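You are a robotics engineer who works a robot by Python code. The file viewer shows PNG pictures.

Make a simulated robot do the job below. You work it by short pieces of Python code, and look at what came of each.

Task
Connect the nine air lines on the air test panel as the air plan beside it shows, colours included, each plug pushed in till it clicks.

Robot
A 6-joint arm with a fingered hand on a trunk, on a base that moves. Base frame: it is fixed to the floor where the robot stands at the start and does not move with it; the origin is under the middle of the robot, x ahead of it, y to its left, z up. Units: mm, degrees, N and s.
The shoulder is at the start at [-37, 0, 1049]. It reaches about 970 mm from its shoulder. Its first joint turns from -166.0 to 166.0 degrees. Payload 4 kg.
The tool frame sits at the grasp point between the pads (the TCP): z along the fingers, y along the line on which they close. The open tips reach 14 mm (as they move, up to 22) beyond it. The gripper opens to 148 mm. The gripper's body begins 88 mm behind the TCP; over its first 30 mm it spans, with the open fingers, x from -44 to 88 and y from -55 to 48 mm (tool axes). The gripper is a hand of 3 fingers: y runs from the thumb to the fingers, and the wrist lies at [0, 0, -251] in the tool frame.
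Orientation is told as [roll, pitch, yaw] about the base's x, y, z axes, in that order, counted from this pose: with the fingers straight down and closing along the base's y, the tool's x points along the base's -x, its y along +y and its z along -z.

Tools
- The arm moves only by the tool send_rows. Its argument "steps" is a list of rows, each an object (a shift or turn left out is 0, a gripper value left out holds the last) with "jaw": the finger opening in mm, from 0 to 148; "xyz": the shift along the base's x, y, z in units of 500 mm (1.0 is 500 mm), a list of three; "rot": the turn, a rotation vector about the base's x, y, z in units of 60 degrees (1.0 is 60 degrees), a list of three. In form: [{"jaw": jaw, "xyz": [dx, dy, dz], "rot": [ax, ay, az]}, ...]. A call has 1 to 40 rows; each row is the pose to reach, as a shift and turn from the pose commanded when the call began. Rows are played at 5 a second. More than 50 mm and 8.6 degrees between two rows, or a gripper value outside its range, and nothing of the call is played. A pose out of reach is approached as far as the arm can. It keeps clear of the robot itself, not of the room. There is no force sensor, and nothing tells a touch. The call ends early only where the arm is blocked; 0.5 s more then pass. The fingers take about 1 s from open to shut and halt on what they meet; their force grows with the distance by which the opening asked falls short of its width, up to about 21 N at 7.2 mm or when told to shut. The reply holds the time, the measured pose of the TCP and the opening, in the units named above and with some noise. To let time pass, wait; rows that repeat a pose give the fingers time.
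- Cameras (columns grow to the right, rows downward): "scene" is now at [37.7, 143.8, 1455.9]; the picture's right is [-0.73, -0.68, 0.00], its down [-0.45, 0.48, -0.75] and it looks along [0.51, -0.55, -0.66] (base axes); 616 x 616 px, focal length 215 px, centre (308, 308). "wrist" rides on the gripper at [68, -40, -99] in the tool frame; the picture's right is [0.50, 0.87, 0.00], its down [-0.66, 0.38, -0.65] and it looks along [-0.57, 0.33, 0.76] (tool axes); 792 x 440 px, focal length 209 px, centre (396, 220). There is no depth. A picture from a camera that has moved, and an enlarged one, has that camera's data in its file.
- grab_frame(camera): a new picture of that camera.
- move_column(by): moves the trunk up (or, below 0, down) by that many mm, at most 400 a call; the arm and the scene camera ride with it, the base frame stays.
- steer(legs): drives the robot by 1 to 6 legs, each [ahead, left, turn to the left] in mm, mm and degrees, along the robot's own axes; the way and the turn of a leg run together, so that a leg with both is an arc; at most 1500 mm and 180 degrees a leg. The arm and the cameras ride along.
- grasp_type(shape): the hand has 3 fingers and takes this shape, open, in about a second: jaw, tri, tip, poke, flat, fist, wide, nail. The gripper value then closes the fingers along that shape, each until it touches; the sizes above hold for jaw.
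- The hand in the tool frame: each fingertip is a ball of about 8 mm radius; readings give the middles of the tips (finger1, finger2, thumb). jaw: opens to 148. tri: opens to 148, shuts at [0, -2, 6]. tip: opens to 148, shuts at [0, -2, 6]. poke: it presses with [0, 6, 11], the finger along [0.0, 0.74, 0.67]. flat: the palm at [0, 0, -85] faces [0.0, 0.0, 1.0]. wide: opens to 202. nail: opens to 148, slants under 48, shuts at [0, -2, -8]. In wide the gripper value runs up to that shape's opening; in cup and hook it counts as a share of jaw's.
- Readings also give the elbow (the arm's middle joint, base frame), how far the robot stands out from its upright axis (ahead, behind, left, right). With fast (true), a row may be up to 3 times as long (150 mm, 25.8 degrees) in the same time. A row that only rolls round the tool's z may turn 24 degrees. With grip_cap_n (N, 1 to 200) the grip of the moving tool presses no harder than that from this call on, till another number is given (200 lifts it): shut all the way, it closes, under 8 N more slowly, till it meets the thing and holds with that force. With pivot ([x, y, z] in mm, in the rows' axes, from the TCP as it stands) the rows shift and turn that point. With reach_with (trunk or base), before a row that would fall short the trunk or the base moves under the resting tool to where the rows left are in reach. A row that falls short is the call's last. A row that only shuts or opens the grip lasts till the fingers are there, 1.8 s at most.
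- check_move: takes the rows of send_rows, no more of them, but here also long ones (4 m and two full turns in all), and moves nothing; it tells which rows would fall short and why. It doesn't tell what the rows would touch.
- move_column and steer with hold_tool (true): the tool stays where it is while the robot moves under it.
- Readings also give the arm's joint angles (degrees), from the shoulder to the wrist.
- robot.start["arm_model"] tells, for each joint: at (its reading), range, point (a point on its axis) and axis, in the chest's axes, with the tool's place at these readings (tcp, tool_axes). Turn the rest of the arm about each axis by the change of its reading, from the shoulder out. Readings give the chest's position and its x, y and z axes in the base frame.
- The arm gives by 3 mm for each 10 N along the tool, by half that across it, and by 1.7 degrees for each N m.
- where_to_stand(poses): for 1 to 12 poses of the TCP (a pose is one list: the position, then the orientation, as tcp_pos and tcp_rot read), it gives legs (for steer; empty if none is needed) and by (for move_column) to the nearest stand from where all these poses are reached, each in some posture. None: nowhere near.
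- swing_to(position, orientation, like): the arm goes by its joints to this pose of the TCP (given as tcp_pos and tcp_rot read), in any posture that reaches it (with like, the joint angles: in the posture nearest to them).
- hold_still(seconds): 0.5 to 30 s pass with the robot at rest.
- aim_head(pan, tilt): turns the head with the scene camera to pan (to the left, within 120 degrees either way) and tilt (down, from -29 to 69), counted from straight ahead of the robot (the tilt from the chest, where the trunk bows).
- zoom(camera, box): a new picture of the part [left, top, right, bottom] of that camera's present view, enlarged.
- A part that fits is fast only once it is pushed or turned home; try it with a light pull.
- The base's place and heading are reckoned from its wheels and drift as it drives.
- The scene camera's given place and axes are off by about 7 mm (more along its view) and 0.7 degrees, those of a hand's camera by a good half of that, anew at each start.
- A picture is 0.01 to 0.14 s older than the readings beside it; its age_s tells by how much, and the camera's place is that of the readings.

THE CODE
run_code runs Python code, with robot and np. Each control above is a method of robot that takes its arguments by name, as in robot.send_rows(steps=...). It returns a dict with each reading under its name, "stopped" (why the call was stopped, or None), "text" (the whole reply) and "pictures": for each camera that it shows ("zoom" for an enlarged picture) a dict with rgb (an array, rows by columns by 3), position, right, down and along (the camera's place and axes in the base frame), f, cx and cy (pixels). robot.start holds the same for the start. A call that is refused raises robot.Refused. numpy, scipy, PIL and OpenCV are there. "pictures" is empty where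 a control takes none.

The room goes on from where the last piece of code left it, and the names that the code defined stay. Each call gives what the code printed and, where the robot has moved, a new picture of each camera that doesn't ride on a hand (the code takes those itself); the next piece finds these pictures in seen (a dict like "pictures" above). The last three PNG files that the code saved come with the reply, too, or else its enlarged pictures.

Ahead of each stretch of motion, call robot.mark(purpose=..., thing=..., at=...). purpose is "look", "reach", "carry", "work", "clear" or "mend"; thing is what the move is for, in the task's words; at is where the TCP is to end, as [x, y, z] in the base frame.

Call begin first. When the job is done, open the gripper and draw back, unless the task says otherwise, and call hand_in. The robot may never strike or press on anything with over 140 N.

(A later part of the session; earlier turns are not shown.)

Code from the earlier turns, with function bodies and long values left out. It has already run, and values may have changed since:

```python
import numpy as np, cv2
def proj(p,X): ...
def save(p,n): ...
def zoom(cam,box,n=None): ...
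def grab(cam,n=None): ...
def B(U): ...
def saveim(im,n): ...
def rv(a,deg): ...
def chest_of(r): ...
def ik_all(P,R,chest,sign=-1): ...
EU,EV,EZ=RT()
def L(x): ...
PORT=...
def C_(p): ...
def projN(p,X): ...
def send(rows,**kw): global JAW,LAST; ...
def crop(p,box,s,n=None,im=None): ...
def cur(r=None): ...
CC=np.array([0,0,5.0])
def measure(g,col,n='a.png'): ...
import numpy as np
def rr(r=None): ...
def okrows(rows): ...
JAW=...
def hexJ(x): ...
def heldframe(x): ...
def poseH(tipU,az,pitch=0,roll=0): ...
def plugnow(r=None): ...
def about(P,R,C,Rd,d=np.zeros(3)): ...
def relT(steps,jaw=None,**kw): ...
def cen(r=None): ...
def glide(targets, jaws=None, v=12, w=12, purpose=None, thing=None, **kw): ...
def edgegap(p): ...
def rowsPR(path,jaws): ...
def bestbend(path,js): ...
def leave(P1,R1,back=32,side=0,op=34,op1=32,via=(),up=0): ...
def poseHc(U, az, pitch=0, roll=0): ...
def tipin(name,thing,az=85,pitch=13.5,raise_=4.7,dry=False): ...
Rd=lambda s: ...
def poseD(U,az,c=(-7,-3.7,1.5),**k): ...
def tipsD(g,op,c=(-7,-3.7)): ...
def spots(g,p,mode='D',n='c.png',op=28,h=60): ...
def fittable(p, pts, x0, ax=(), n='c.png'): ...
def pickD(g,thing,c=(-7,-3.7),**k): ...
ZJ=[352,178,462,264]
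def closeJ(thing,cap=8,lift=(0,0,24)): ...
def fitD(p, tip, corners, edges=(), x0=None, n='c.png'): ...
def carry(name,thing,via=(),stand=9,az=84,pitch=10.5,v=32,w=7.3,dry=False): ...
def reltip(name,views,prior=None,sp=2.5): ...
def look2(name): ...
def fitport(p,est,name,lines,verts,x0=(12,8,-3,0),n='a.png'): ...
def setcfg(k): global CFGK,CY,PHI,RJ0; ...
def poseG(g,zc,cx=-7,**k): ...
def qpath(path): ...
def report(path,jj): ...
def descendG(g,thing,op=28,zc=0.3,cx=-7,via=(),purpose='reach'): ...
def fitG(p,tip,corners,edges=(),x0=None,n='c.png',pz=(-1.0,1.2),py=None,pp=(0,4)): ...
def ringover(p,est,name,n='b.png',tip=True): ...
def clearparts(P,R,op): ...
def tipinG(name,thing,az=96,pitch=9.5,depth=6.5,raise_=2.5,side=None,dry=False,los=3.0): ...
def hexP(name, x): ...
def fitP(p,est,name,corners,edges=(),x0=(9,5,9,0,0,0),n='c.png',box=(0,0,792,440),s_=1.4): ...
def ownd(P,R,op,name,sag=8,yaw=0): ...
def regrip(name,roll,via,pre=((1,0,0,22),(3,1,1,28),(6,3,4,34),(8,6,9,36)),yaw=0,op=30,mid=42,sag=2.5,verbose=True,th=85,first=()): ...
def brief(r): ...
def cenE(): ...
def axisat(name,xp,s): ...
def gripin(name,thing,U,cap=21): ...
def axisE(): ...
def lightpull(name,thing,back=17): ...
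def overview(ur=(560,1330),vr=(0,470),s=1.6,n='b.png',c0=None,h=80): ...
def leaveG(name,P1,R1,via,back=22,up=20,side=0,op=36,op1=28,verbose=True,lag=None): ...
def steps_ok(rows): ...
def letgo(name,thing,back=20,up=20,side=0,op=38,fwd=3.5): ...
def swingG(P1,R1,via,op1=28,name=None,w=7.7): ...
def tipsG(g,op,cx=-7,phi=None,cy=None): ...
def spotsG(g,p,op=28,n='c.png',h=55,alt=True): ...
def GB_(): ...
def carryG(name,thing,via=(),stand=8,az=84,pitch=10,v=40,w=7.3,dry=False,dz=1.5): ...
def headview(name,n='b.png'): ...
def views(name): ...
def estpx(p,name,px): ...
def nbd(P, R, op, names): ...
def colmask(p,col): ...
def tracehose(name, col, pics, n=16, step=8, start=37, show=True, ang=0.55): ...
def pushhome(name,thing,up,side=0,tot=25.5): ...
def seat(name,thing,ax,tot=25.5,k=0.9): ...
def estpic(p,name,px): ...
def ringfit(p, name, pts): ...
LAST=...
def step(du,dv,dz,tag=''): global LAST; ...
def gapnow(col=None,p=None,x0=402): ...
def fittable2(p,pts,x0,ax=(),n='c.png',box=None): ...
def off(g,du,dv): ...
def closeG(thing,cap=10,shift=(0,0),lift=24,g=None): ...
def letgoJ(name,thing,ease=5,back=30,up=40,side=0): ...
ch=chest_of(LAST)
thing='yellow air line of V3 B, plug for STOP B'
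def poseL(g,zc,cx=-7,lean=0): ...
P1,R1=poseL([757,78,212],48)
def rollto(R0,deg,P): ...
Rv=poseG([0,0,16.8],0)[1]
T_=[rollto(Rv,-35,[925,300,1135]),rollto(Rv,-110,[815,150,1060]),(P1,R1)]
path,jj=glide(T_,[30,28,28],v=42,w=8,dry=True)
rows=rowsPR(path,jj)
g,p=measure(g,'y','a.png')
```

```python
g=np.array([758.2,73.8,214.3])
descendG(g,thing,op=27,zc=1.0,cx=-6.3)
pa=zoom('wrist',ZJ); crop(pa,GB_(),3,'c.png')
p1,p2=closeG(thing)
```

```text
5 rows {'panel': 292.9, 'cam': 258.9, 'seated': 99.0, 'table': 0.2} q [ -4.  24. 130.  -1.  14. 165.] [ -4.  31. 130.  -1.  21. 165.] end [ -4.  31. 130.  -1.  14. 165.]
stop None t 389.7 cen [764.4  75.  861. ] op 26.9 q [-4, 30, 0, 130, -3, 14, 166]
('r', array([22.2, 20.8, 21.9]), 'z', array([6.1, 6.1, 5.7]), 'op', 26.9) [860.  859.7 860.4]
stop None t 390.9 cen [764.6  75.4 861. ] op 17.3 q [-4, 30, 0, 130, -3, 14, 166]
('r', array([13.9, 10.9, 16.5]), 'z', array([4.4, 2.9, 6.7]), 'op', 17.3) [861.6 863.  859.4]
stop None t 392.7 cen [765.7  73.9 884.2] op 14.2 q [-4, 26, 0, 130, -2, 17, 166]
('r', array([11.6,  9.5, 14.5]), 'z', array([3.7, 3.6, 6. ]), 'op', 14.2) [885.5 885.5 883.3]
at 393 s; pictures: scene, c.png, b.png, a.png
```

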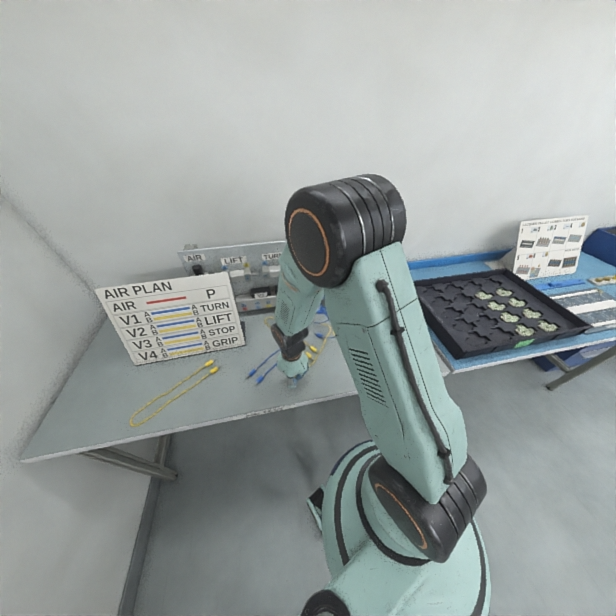

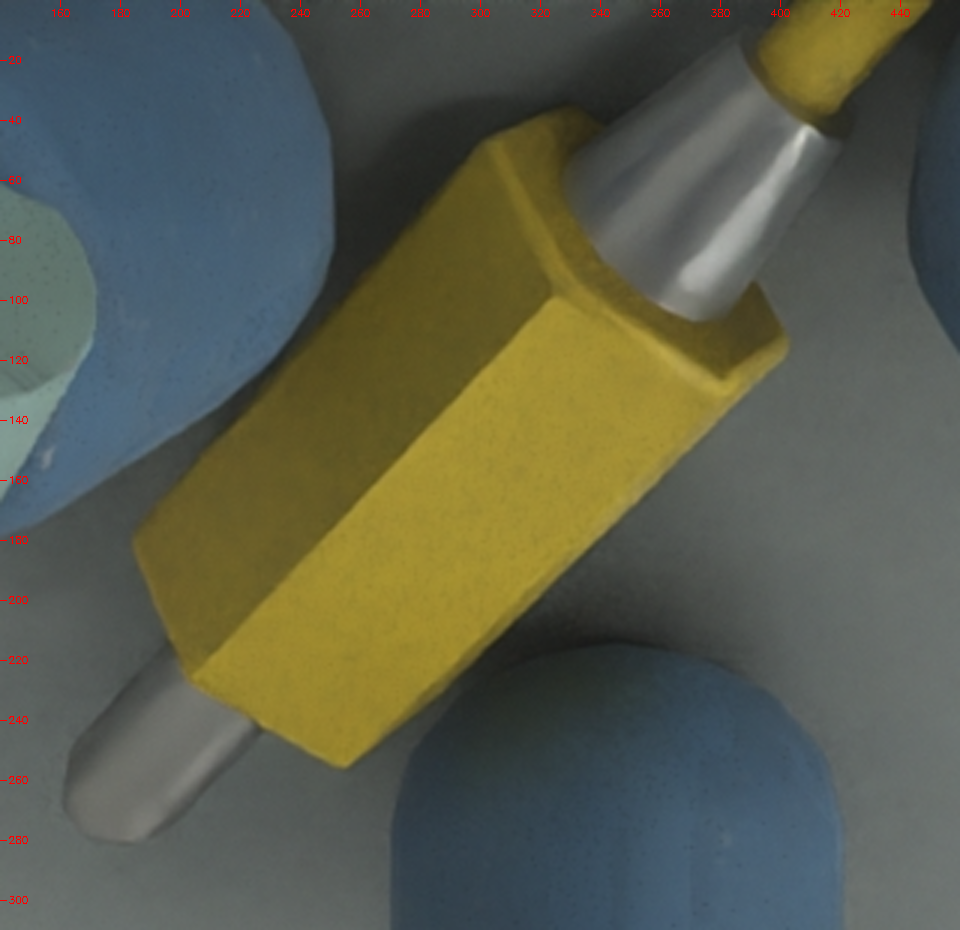

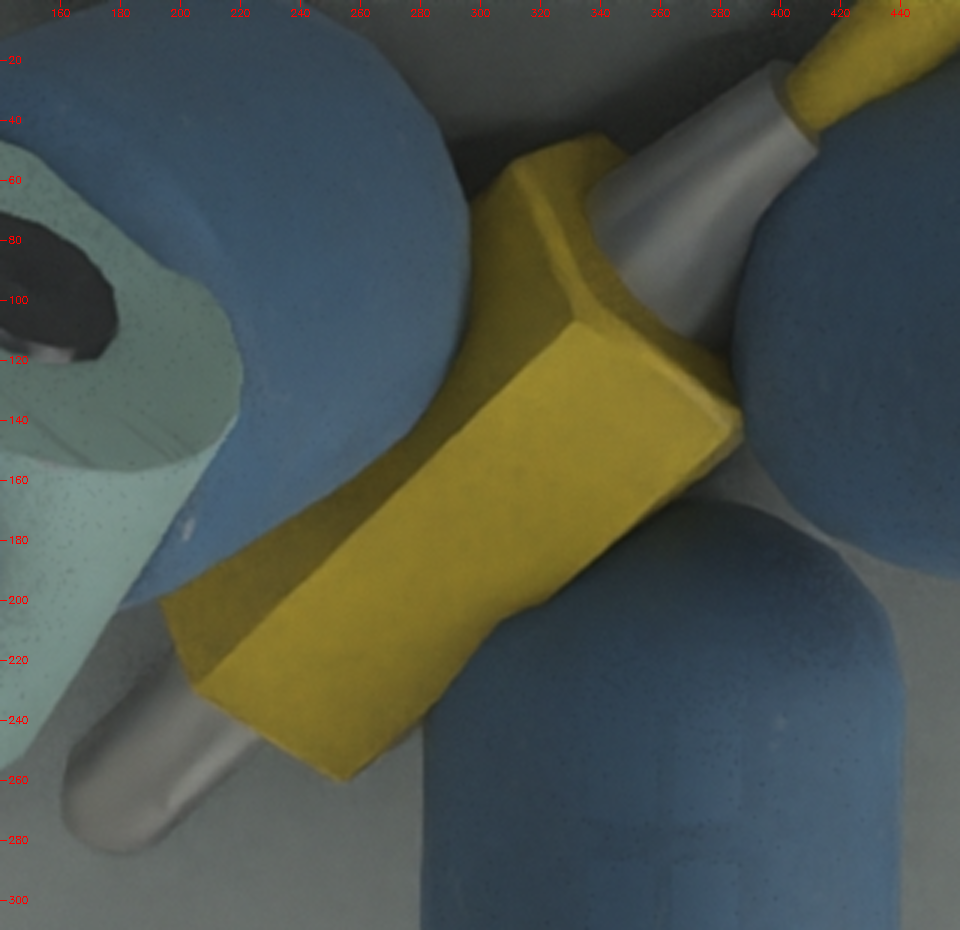

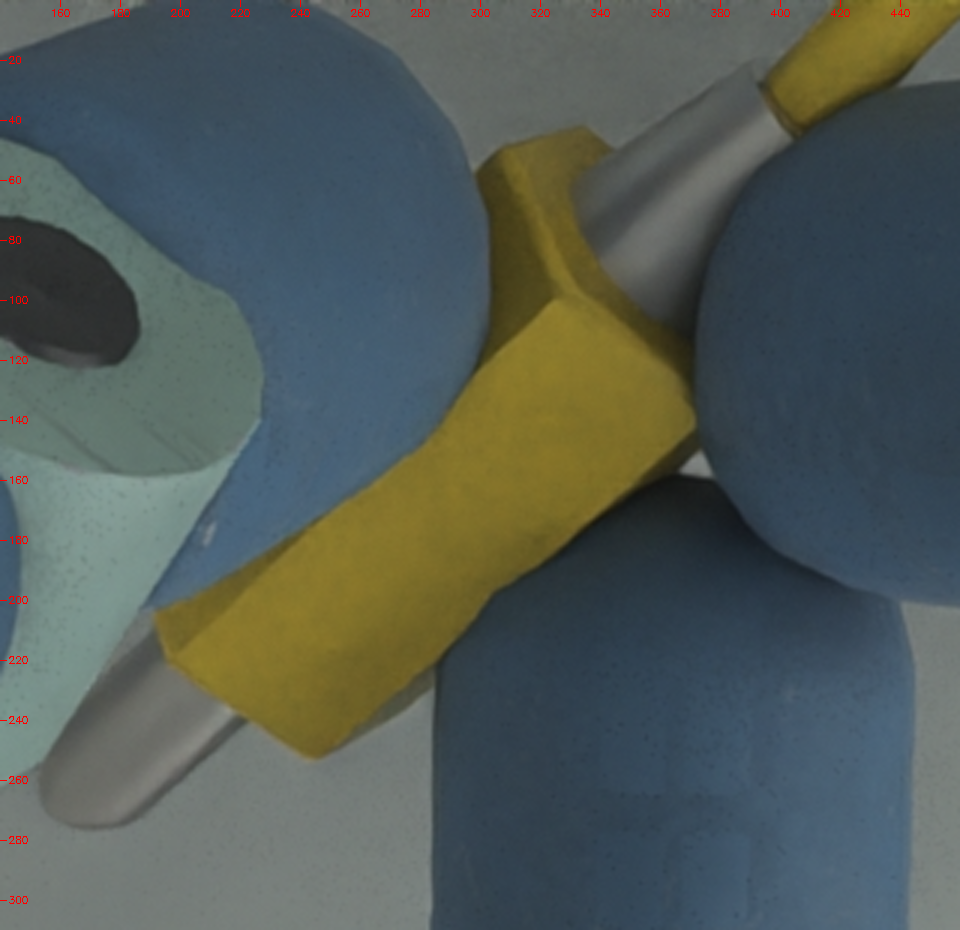

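```python
x2=fitG(p2,(172,258),[(197,220),(245,253),(307,49),(335,42),(328,97),(374,139)],n='c.png',pz=(-3.5,1.5),pp=(0,5),py=(-3,1.5))
HT,HR=heldframe(x2); print(plugnow()); pt=PORT['SB']
via=[poseHc([850,58,895],255,0),poseHc([1000,72,915],310,2),poseHc([1130,145,965],358,10),poseHc([1168,250,1060],402,18),poseHc([1118,340,1108],442,14)]
carryG('SB',thing,via,az=90,pitch=1,w=8.1,dry=True)
```

```text
in hand [ 7.5 -3.2 -3.8 -5.2  0.3  5.3] tip [35.3 -5.7 -3.6] cost 3.3
(array([733.3,  58.7, 879.6]), np.float64(-150.8), np.float64(-0.0))
33 rows {'panel': 12.2, 'cam': 125.1, 'seated': 99.0, 'table': 26.3} q [  -3.   20.   50.  -11.   16. -120.] [ 44.  48. 138.   8.  78. 160.] end [  37.   48.   50.    3.   78. -119.]
tip v max 414.0
every row is in reach
fingertips at the last pose, as now bent (base frame): [[442.0, -818.0, 1071.0], [458.0, -821.0, 1072.0], [447.0, -841.0, 1069.0]]
at 393 s; pictures: scene, c.png
```

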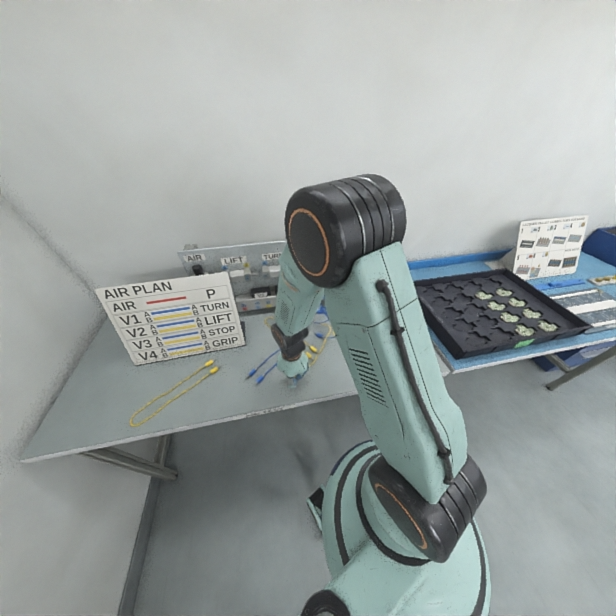

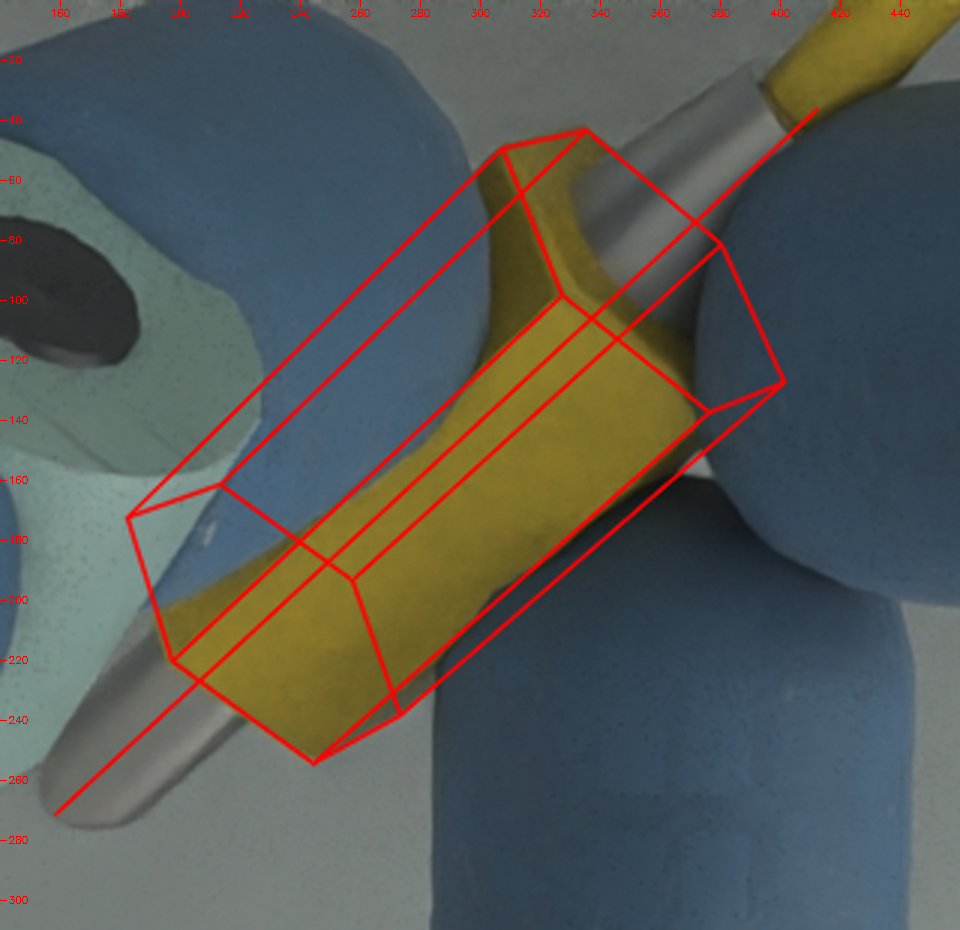

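```python
path,jj=glide(via[:3],v=42,w=8.1,dry=True); rows=rowsPR(path,JAW); print(steps_ok(rows))
robot.mark(purpose='carry',thing=thing,at=L(poseH(pt-[0,8,0],90,1)[0])); send(rows); print(rr())
p=zoom('wrist',ZJ); crop(p,GB_(),2,'a.png'); ph=overview((700,1260),(20,520),1.9,c0=[980,270,890],h=70); Wd=grab('wrist','c.png')
```

```text
True
stop None t 397.3 cen [1120.8  149.   966.3] op 13.8 q [42, 24, 0, 116, -11, 34, -22]
('r', array([11.4, 10.1, 14.5]), 'z', array([5.4, 4.1, 6. ]), 'op', 13.8)
at 397 s; pictures: scene, a.png, b.png, c.png
```

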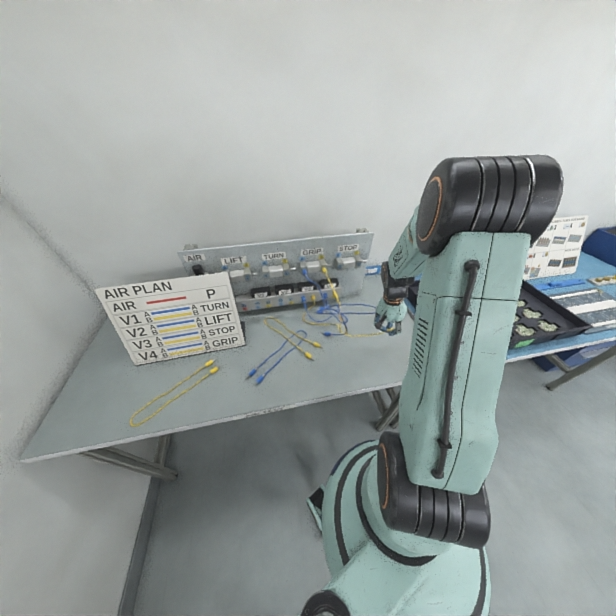

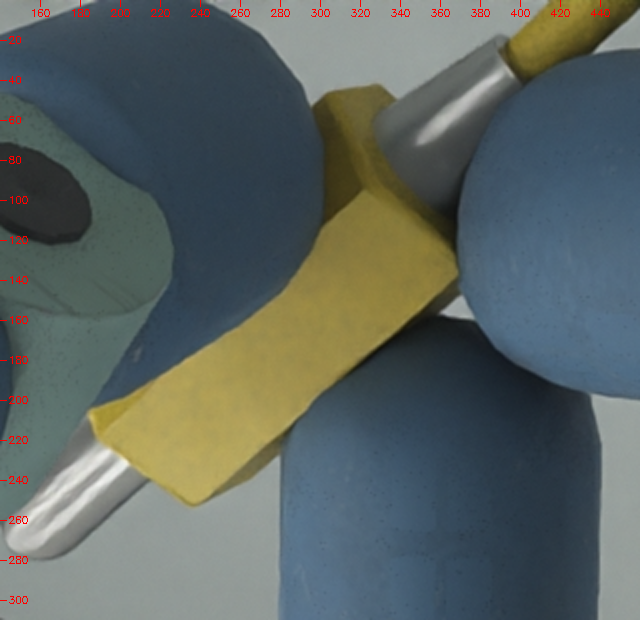

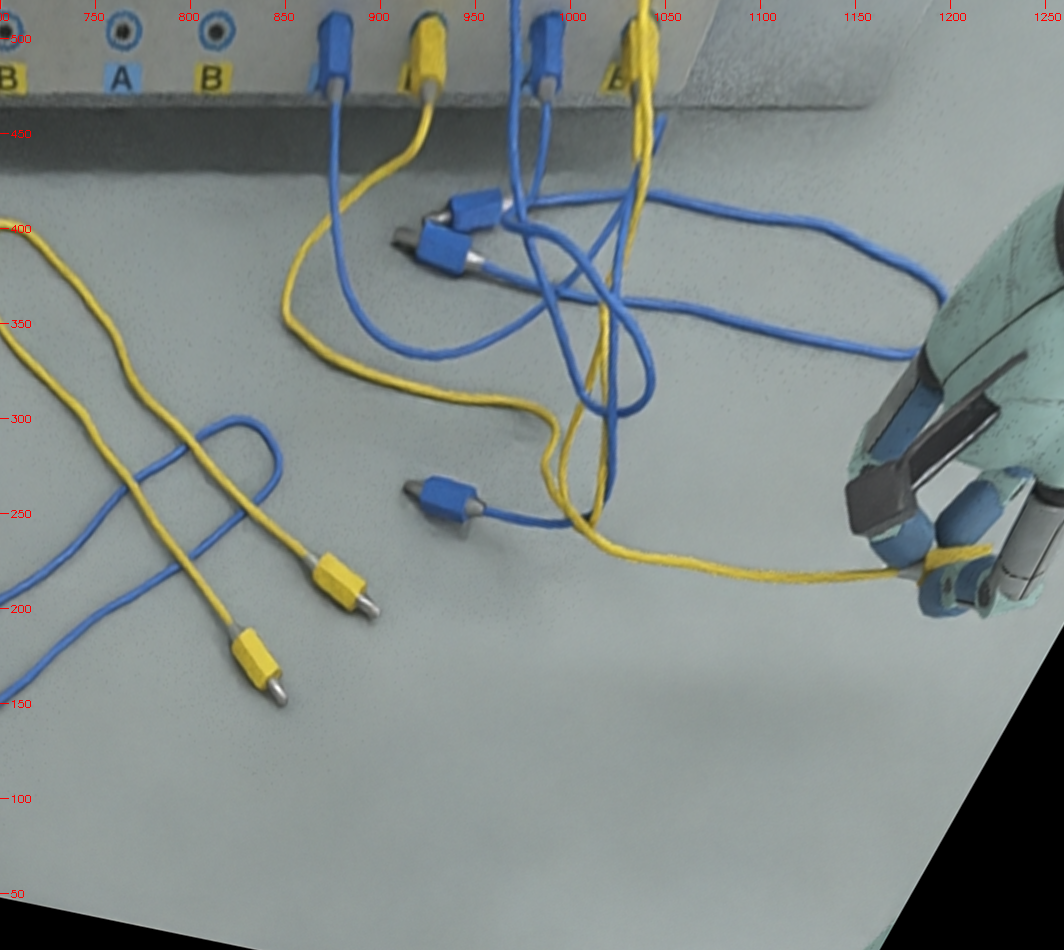

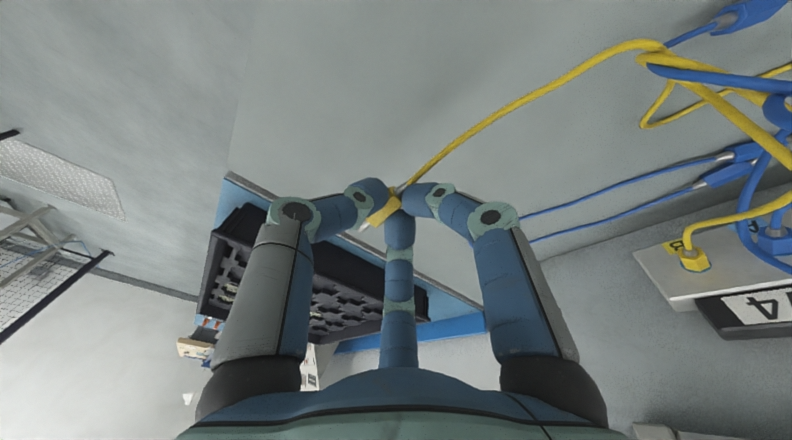

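```python
via2=[poseHc([1160,250,1050],402,18),poseHc([1115,342,1090],442,12)]
p3=carryG('SB',thing,via2,az=91,pitch=2,w=7.8,stand=9)
```

```text
15 rows {'panel': 13.8, 'cam': 126.4, 'seated': 99.0, 'table': 114.1} q [  37.   22.   52.  -13.   34. -121.] [ 43.  47. 115.   7.  75. -25.] end [  37.   47.   52.    4.   75. -120.]
tip v max 413.0
stop None t 400.6 cen [1096.9  376.3 1070.2] op 13.2 q [37, 47, 0, 52, 4, 76, -120]
('r', array([11.4,  9.8, 14.5]), 'z', array([5.4, 4.2, 6. ]), 'op', 13.2)
SB [-0.4 -0.   1.5] 0.75 0.67
SA [-0.1 -0.   1.6] 0.82 0.62
TB [ 4.3 -0.  -5. ] 0.09 0.03
V2B [-0.8 -0.   6. ] 0.12 0.02
fix (table axes) [ 0.7 -0.5 -0.8] [ 0.  0. -0.] cost 0.2
(array([1099.8,  411.3, 1066.5]), np.float64(91.2), np.float64(2.0))
at 401 s; pictures: scene, a.png, b.png
```

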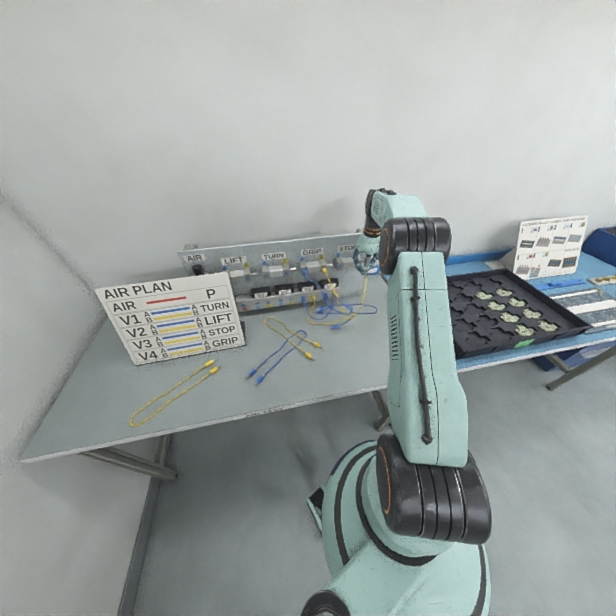

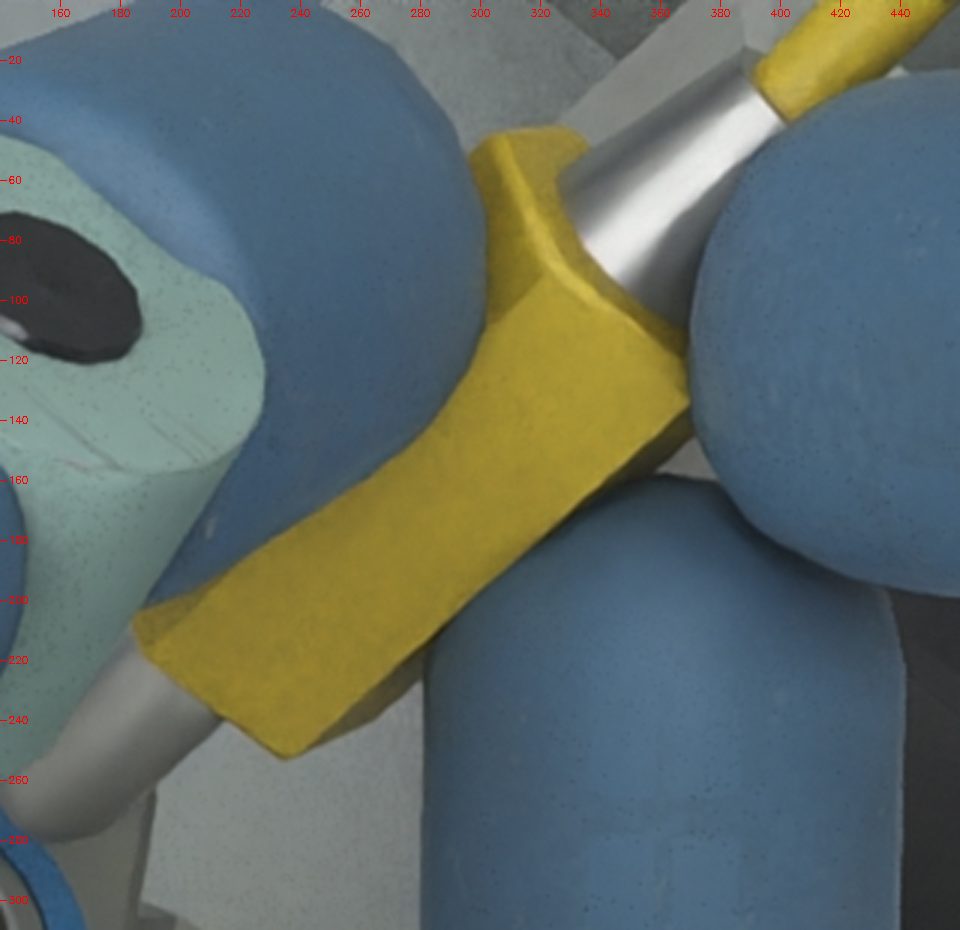

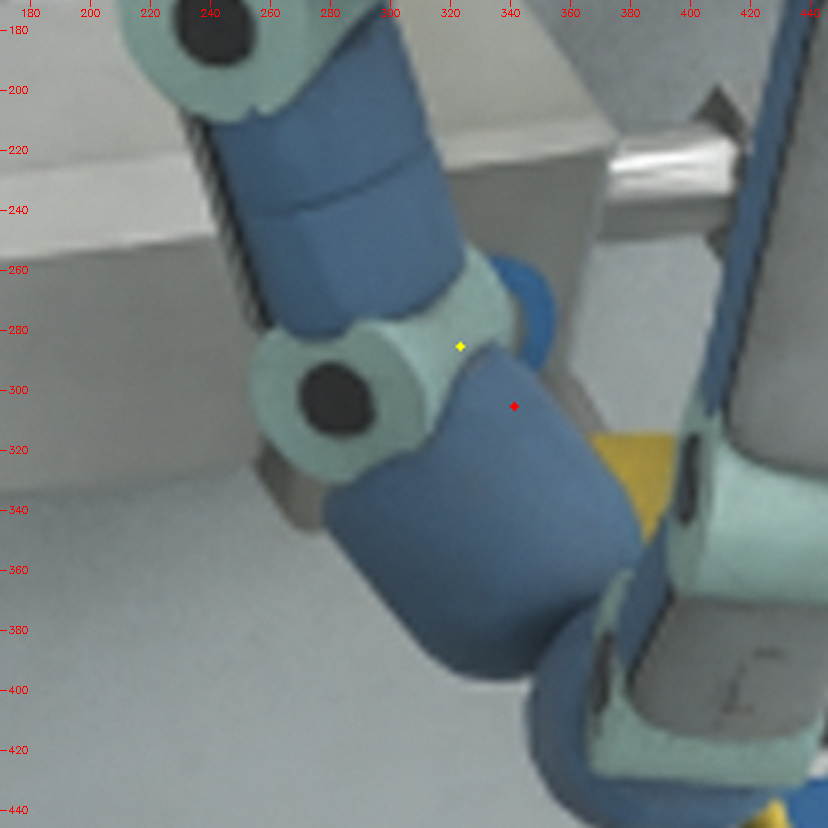

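```python
x3=fitG(p3,(160,262),[(189,218),(236,254),(304,44),(330,42),(323,89),(370,134)],n='c.png',pz=(-3.8,1.5),pp=(1,5),py=(-3.5,1.5))
HT,HR=heldframe(x3); print(plugnow())
def headplug(name,x,n='b.png'):
    S=grab('scene'); c=proj(C_(S),B(PORT[name])); ph=zoom('scene',[c[0]-18,c[1]-16,c[0]+18,c[1]+20]); q=C_(ph); P,R=cur()
    im=cv2.resize(ph['rgb'],None,fx=3,fy=3,interpolation=cv2.INTER_CUBIC); V=(projN(q,hexJ(x)@R.T+P))*3
    ln=lambda a,b:cv2.line(im,tuple(np.round(a).astype(int).tolist()),tuple(np.round(b).astype(int).tolist()),(255,0,0),1,cv2.LINE_AA)
    for i in range(6): ln(V[i],V[(i+1)%6]); ln(V[6+i],V[6+(i+1)%6]); ln(V[i],V[6+i])
    Xn=P+R@(HT-3*HR[:,0]); px=proj(q,Xn)*3; cv2.circle(im,(int(px[0]),int(px[1])),int(9*q['f']/((Xn-q['position'])@q['along'])),(255,0,0),1,cv2.LINE_AA)
    a=np.radians(np.arange(0,361,15)); cv2.polylines(im,[np.round(3*projN(q,B(PORT[name])+8.8*(np.outer(np.cos(a),EU)+np.outer(np.sin(a),EZ)))).astype('i4')],True,(255,255,0),1,cv2.LINE_AA)
    saveim(im[660:1330,720:1390],n)
headplug('SB',x3)
for az in (90,92): print(az,[[float(a) for a in clearparts(*poseH(pt+[0,dep,0],az,pitch),8.2)] for pitch in (0,5) for dep in (8,15)])
```

```text
in hand [ 7.6 -4.1 -3.3 -6.7  3.6  7.6] tip [35.3 -7.3 -1.6] cost 4.0
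(array([1101.4,  411.4, 1068.6]), np.float64(89.7), np.float64(5.4))
90 [[-1.2, -4.1, 15.8], [-8.2, -8.2, 8.8], [0.3, -2.6, 16.5], [-6.7, -7.8, 13.1]]
92 [[-0.5, -3.3, 16.5], [-7.5, -7.5, 10.0], [1.1, -1.8, 16.5], [-5.9, -7.6, 14.3]]
at 401 s; pictures: c.png, b.png
```

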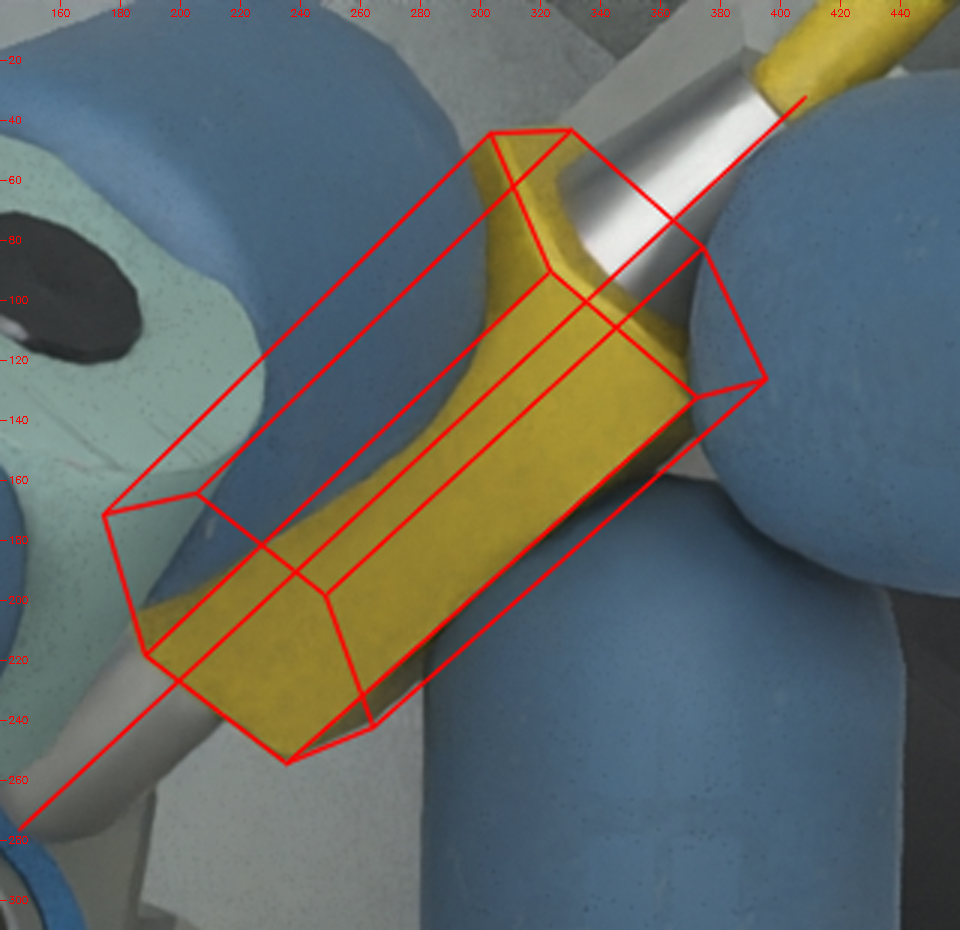

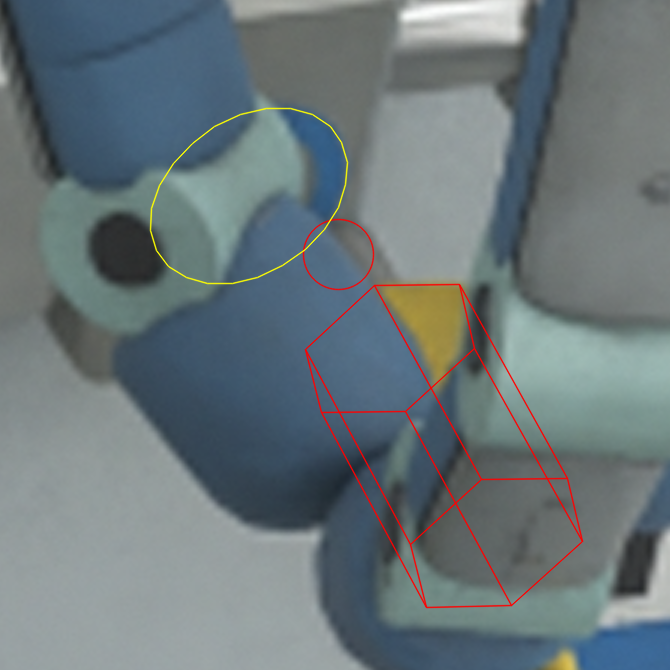

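```python
tipinG('SB',thing,az=90.5,pitch=3,depth=9,raise_=1.3,side=0)
pw=views('SB')
```

```text
sight [-0.3  0.6 -0.7] (np.float64(-1.1), np.float64(-3.3), np.float64(17.7)) from [  2.4 -10.4   2.9]
stop None t 403.4 cen [1095.9  394.8 1070.9] op 13.8 q [36, 55, 0, 36, 3, 86, -119]
('r', array([11.5, 10. , 14.5]), 'z', array([3.7, 2.8, 6. ]), 'op', 13.8) (array([1099. ,  430.8, 1068.1]), np.float64(90.1), np.float64(2.9))
at 403 s; pictures: scene, a.png, b.png
```

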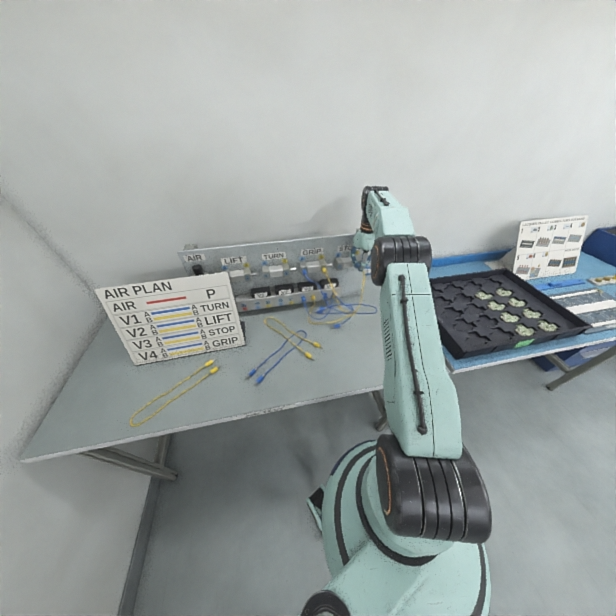

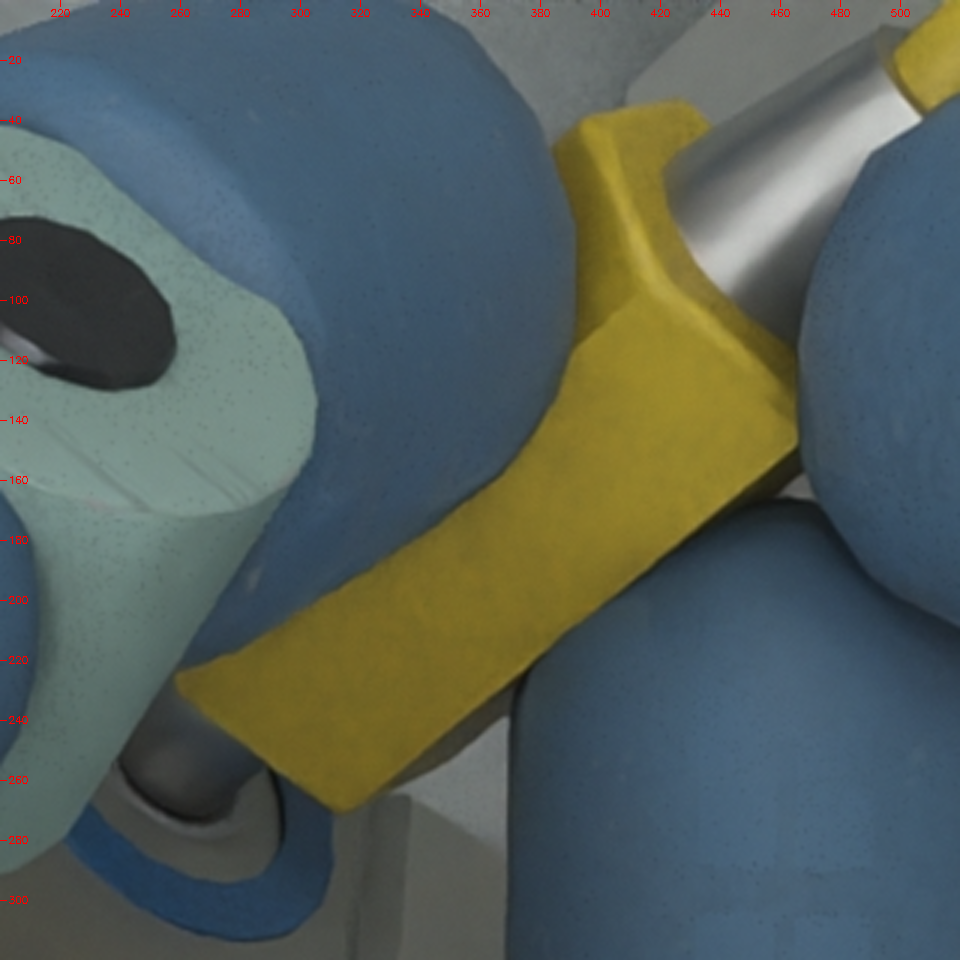

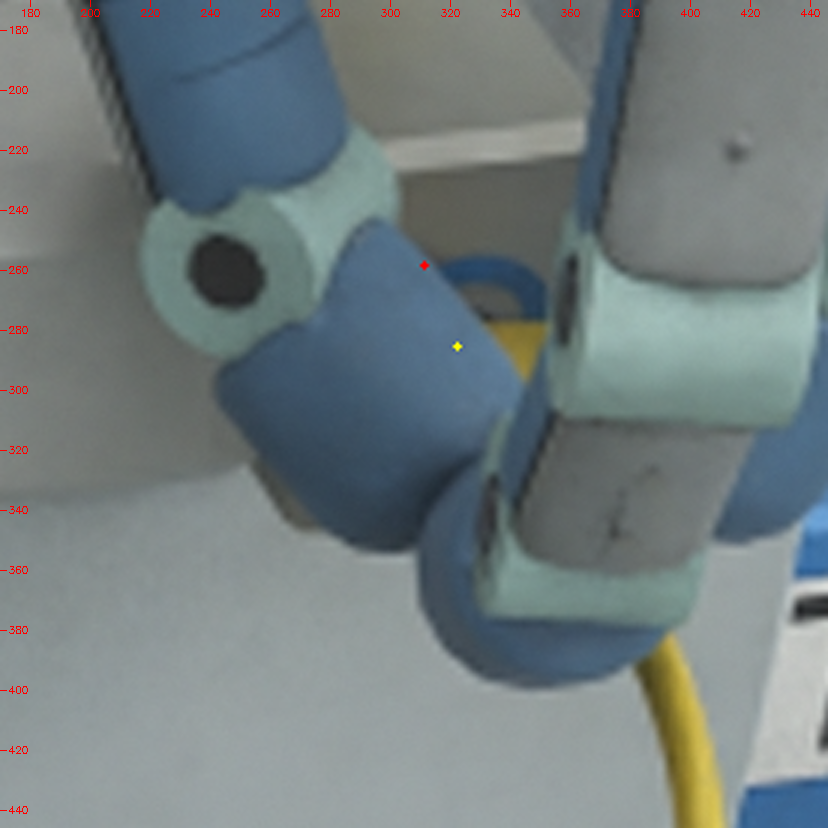

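```python
def pushJ(name,thing,steps,cap=15):
    P,R=cur(); Cb=B(cen()); c0=cen()
    path=[about(P,R,Cb,rv(EU,a),EV*b) for a,b in steps]
    robot.mark(purpose='work',thing=thing,at=L(P+EV*min(steps[-1][1],8)))
    send(rowsPR(path,JAW),grip_cap_n=cap); print(rr(),(cen()-c0).round(1))
pushJ('SB',thing,((2,1.5),(5,3.5),(7.5,6),(8.5,9),(8.5,11.5),(8.5,12)))
pw=views('SB')
```

```text
stop None t 404.9 cen [1094.6  402.8 1069.8] op 13.4 q [37, 48, 0, 50, 5, 71, -121]
('r', array([11.1,  9.6, 14.5]), 'z', array([3.4, 2.7, 6. ]), 'op', 13.4) [-1.3  8.  -1.1]
at 405 s; pictures: scene, a.png, b.png
```

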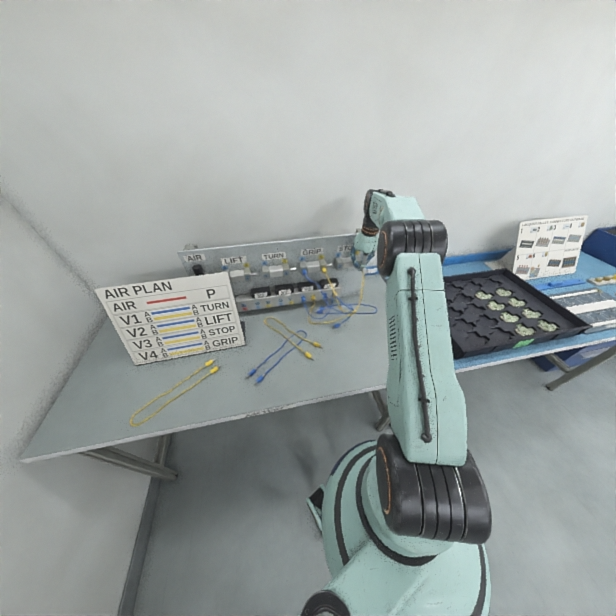

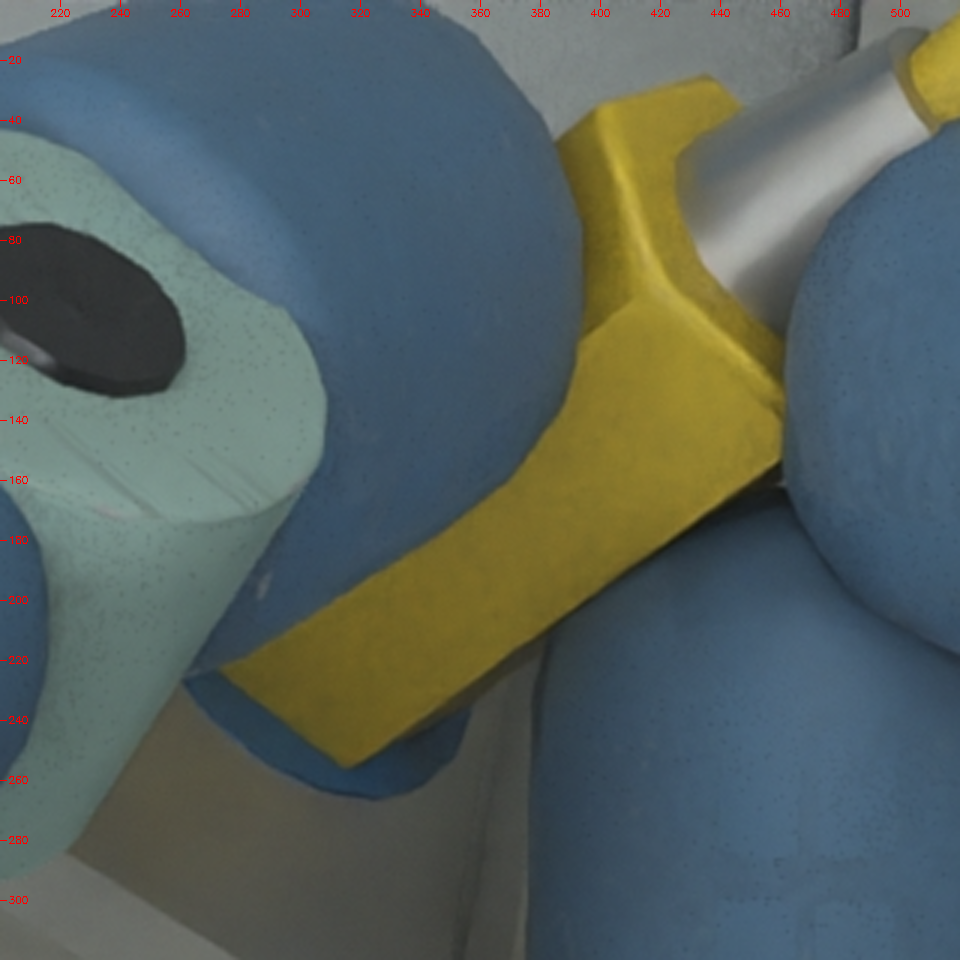

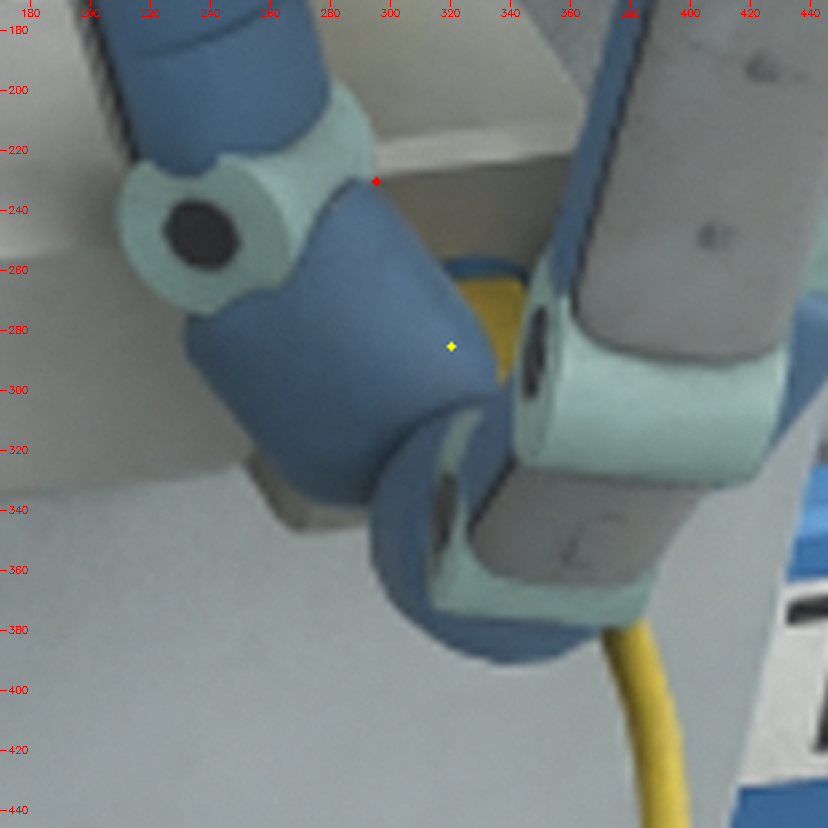

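```python
import inspect
p0=zoom('wrist',[335,180,445,255]); c0=cen()
robot.mark(purpose='work',thing='yellow plug at STOP B',at=L(cur()[0]+EV*2))
relT([(0,a,0) for a in (2,4)],3); print(rr(),(cen()-c0).round(1))
p1=zoom('wrist',[335,180,445,255]); save(p0,'a.png'); save(p1,'b.png')
```

```text
stop None t 405.8 cen [1096.   405.2 1071.6] op 13.5 q [37, 49, 0, 49, 5, 72, -121]
('r', array([12.1,  9.2, 12.6]), 'z', array([4.3, 3.1, 5.7]), 'op', 13.5) [1.4 2.3 1.8]
at 406 s; pictures: scene, a.png, b.png
```

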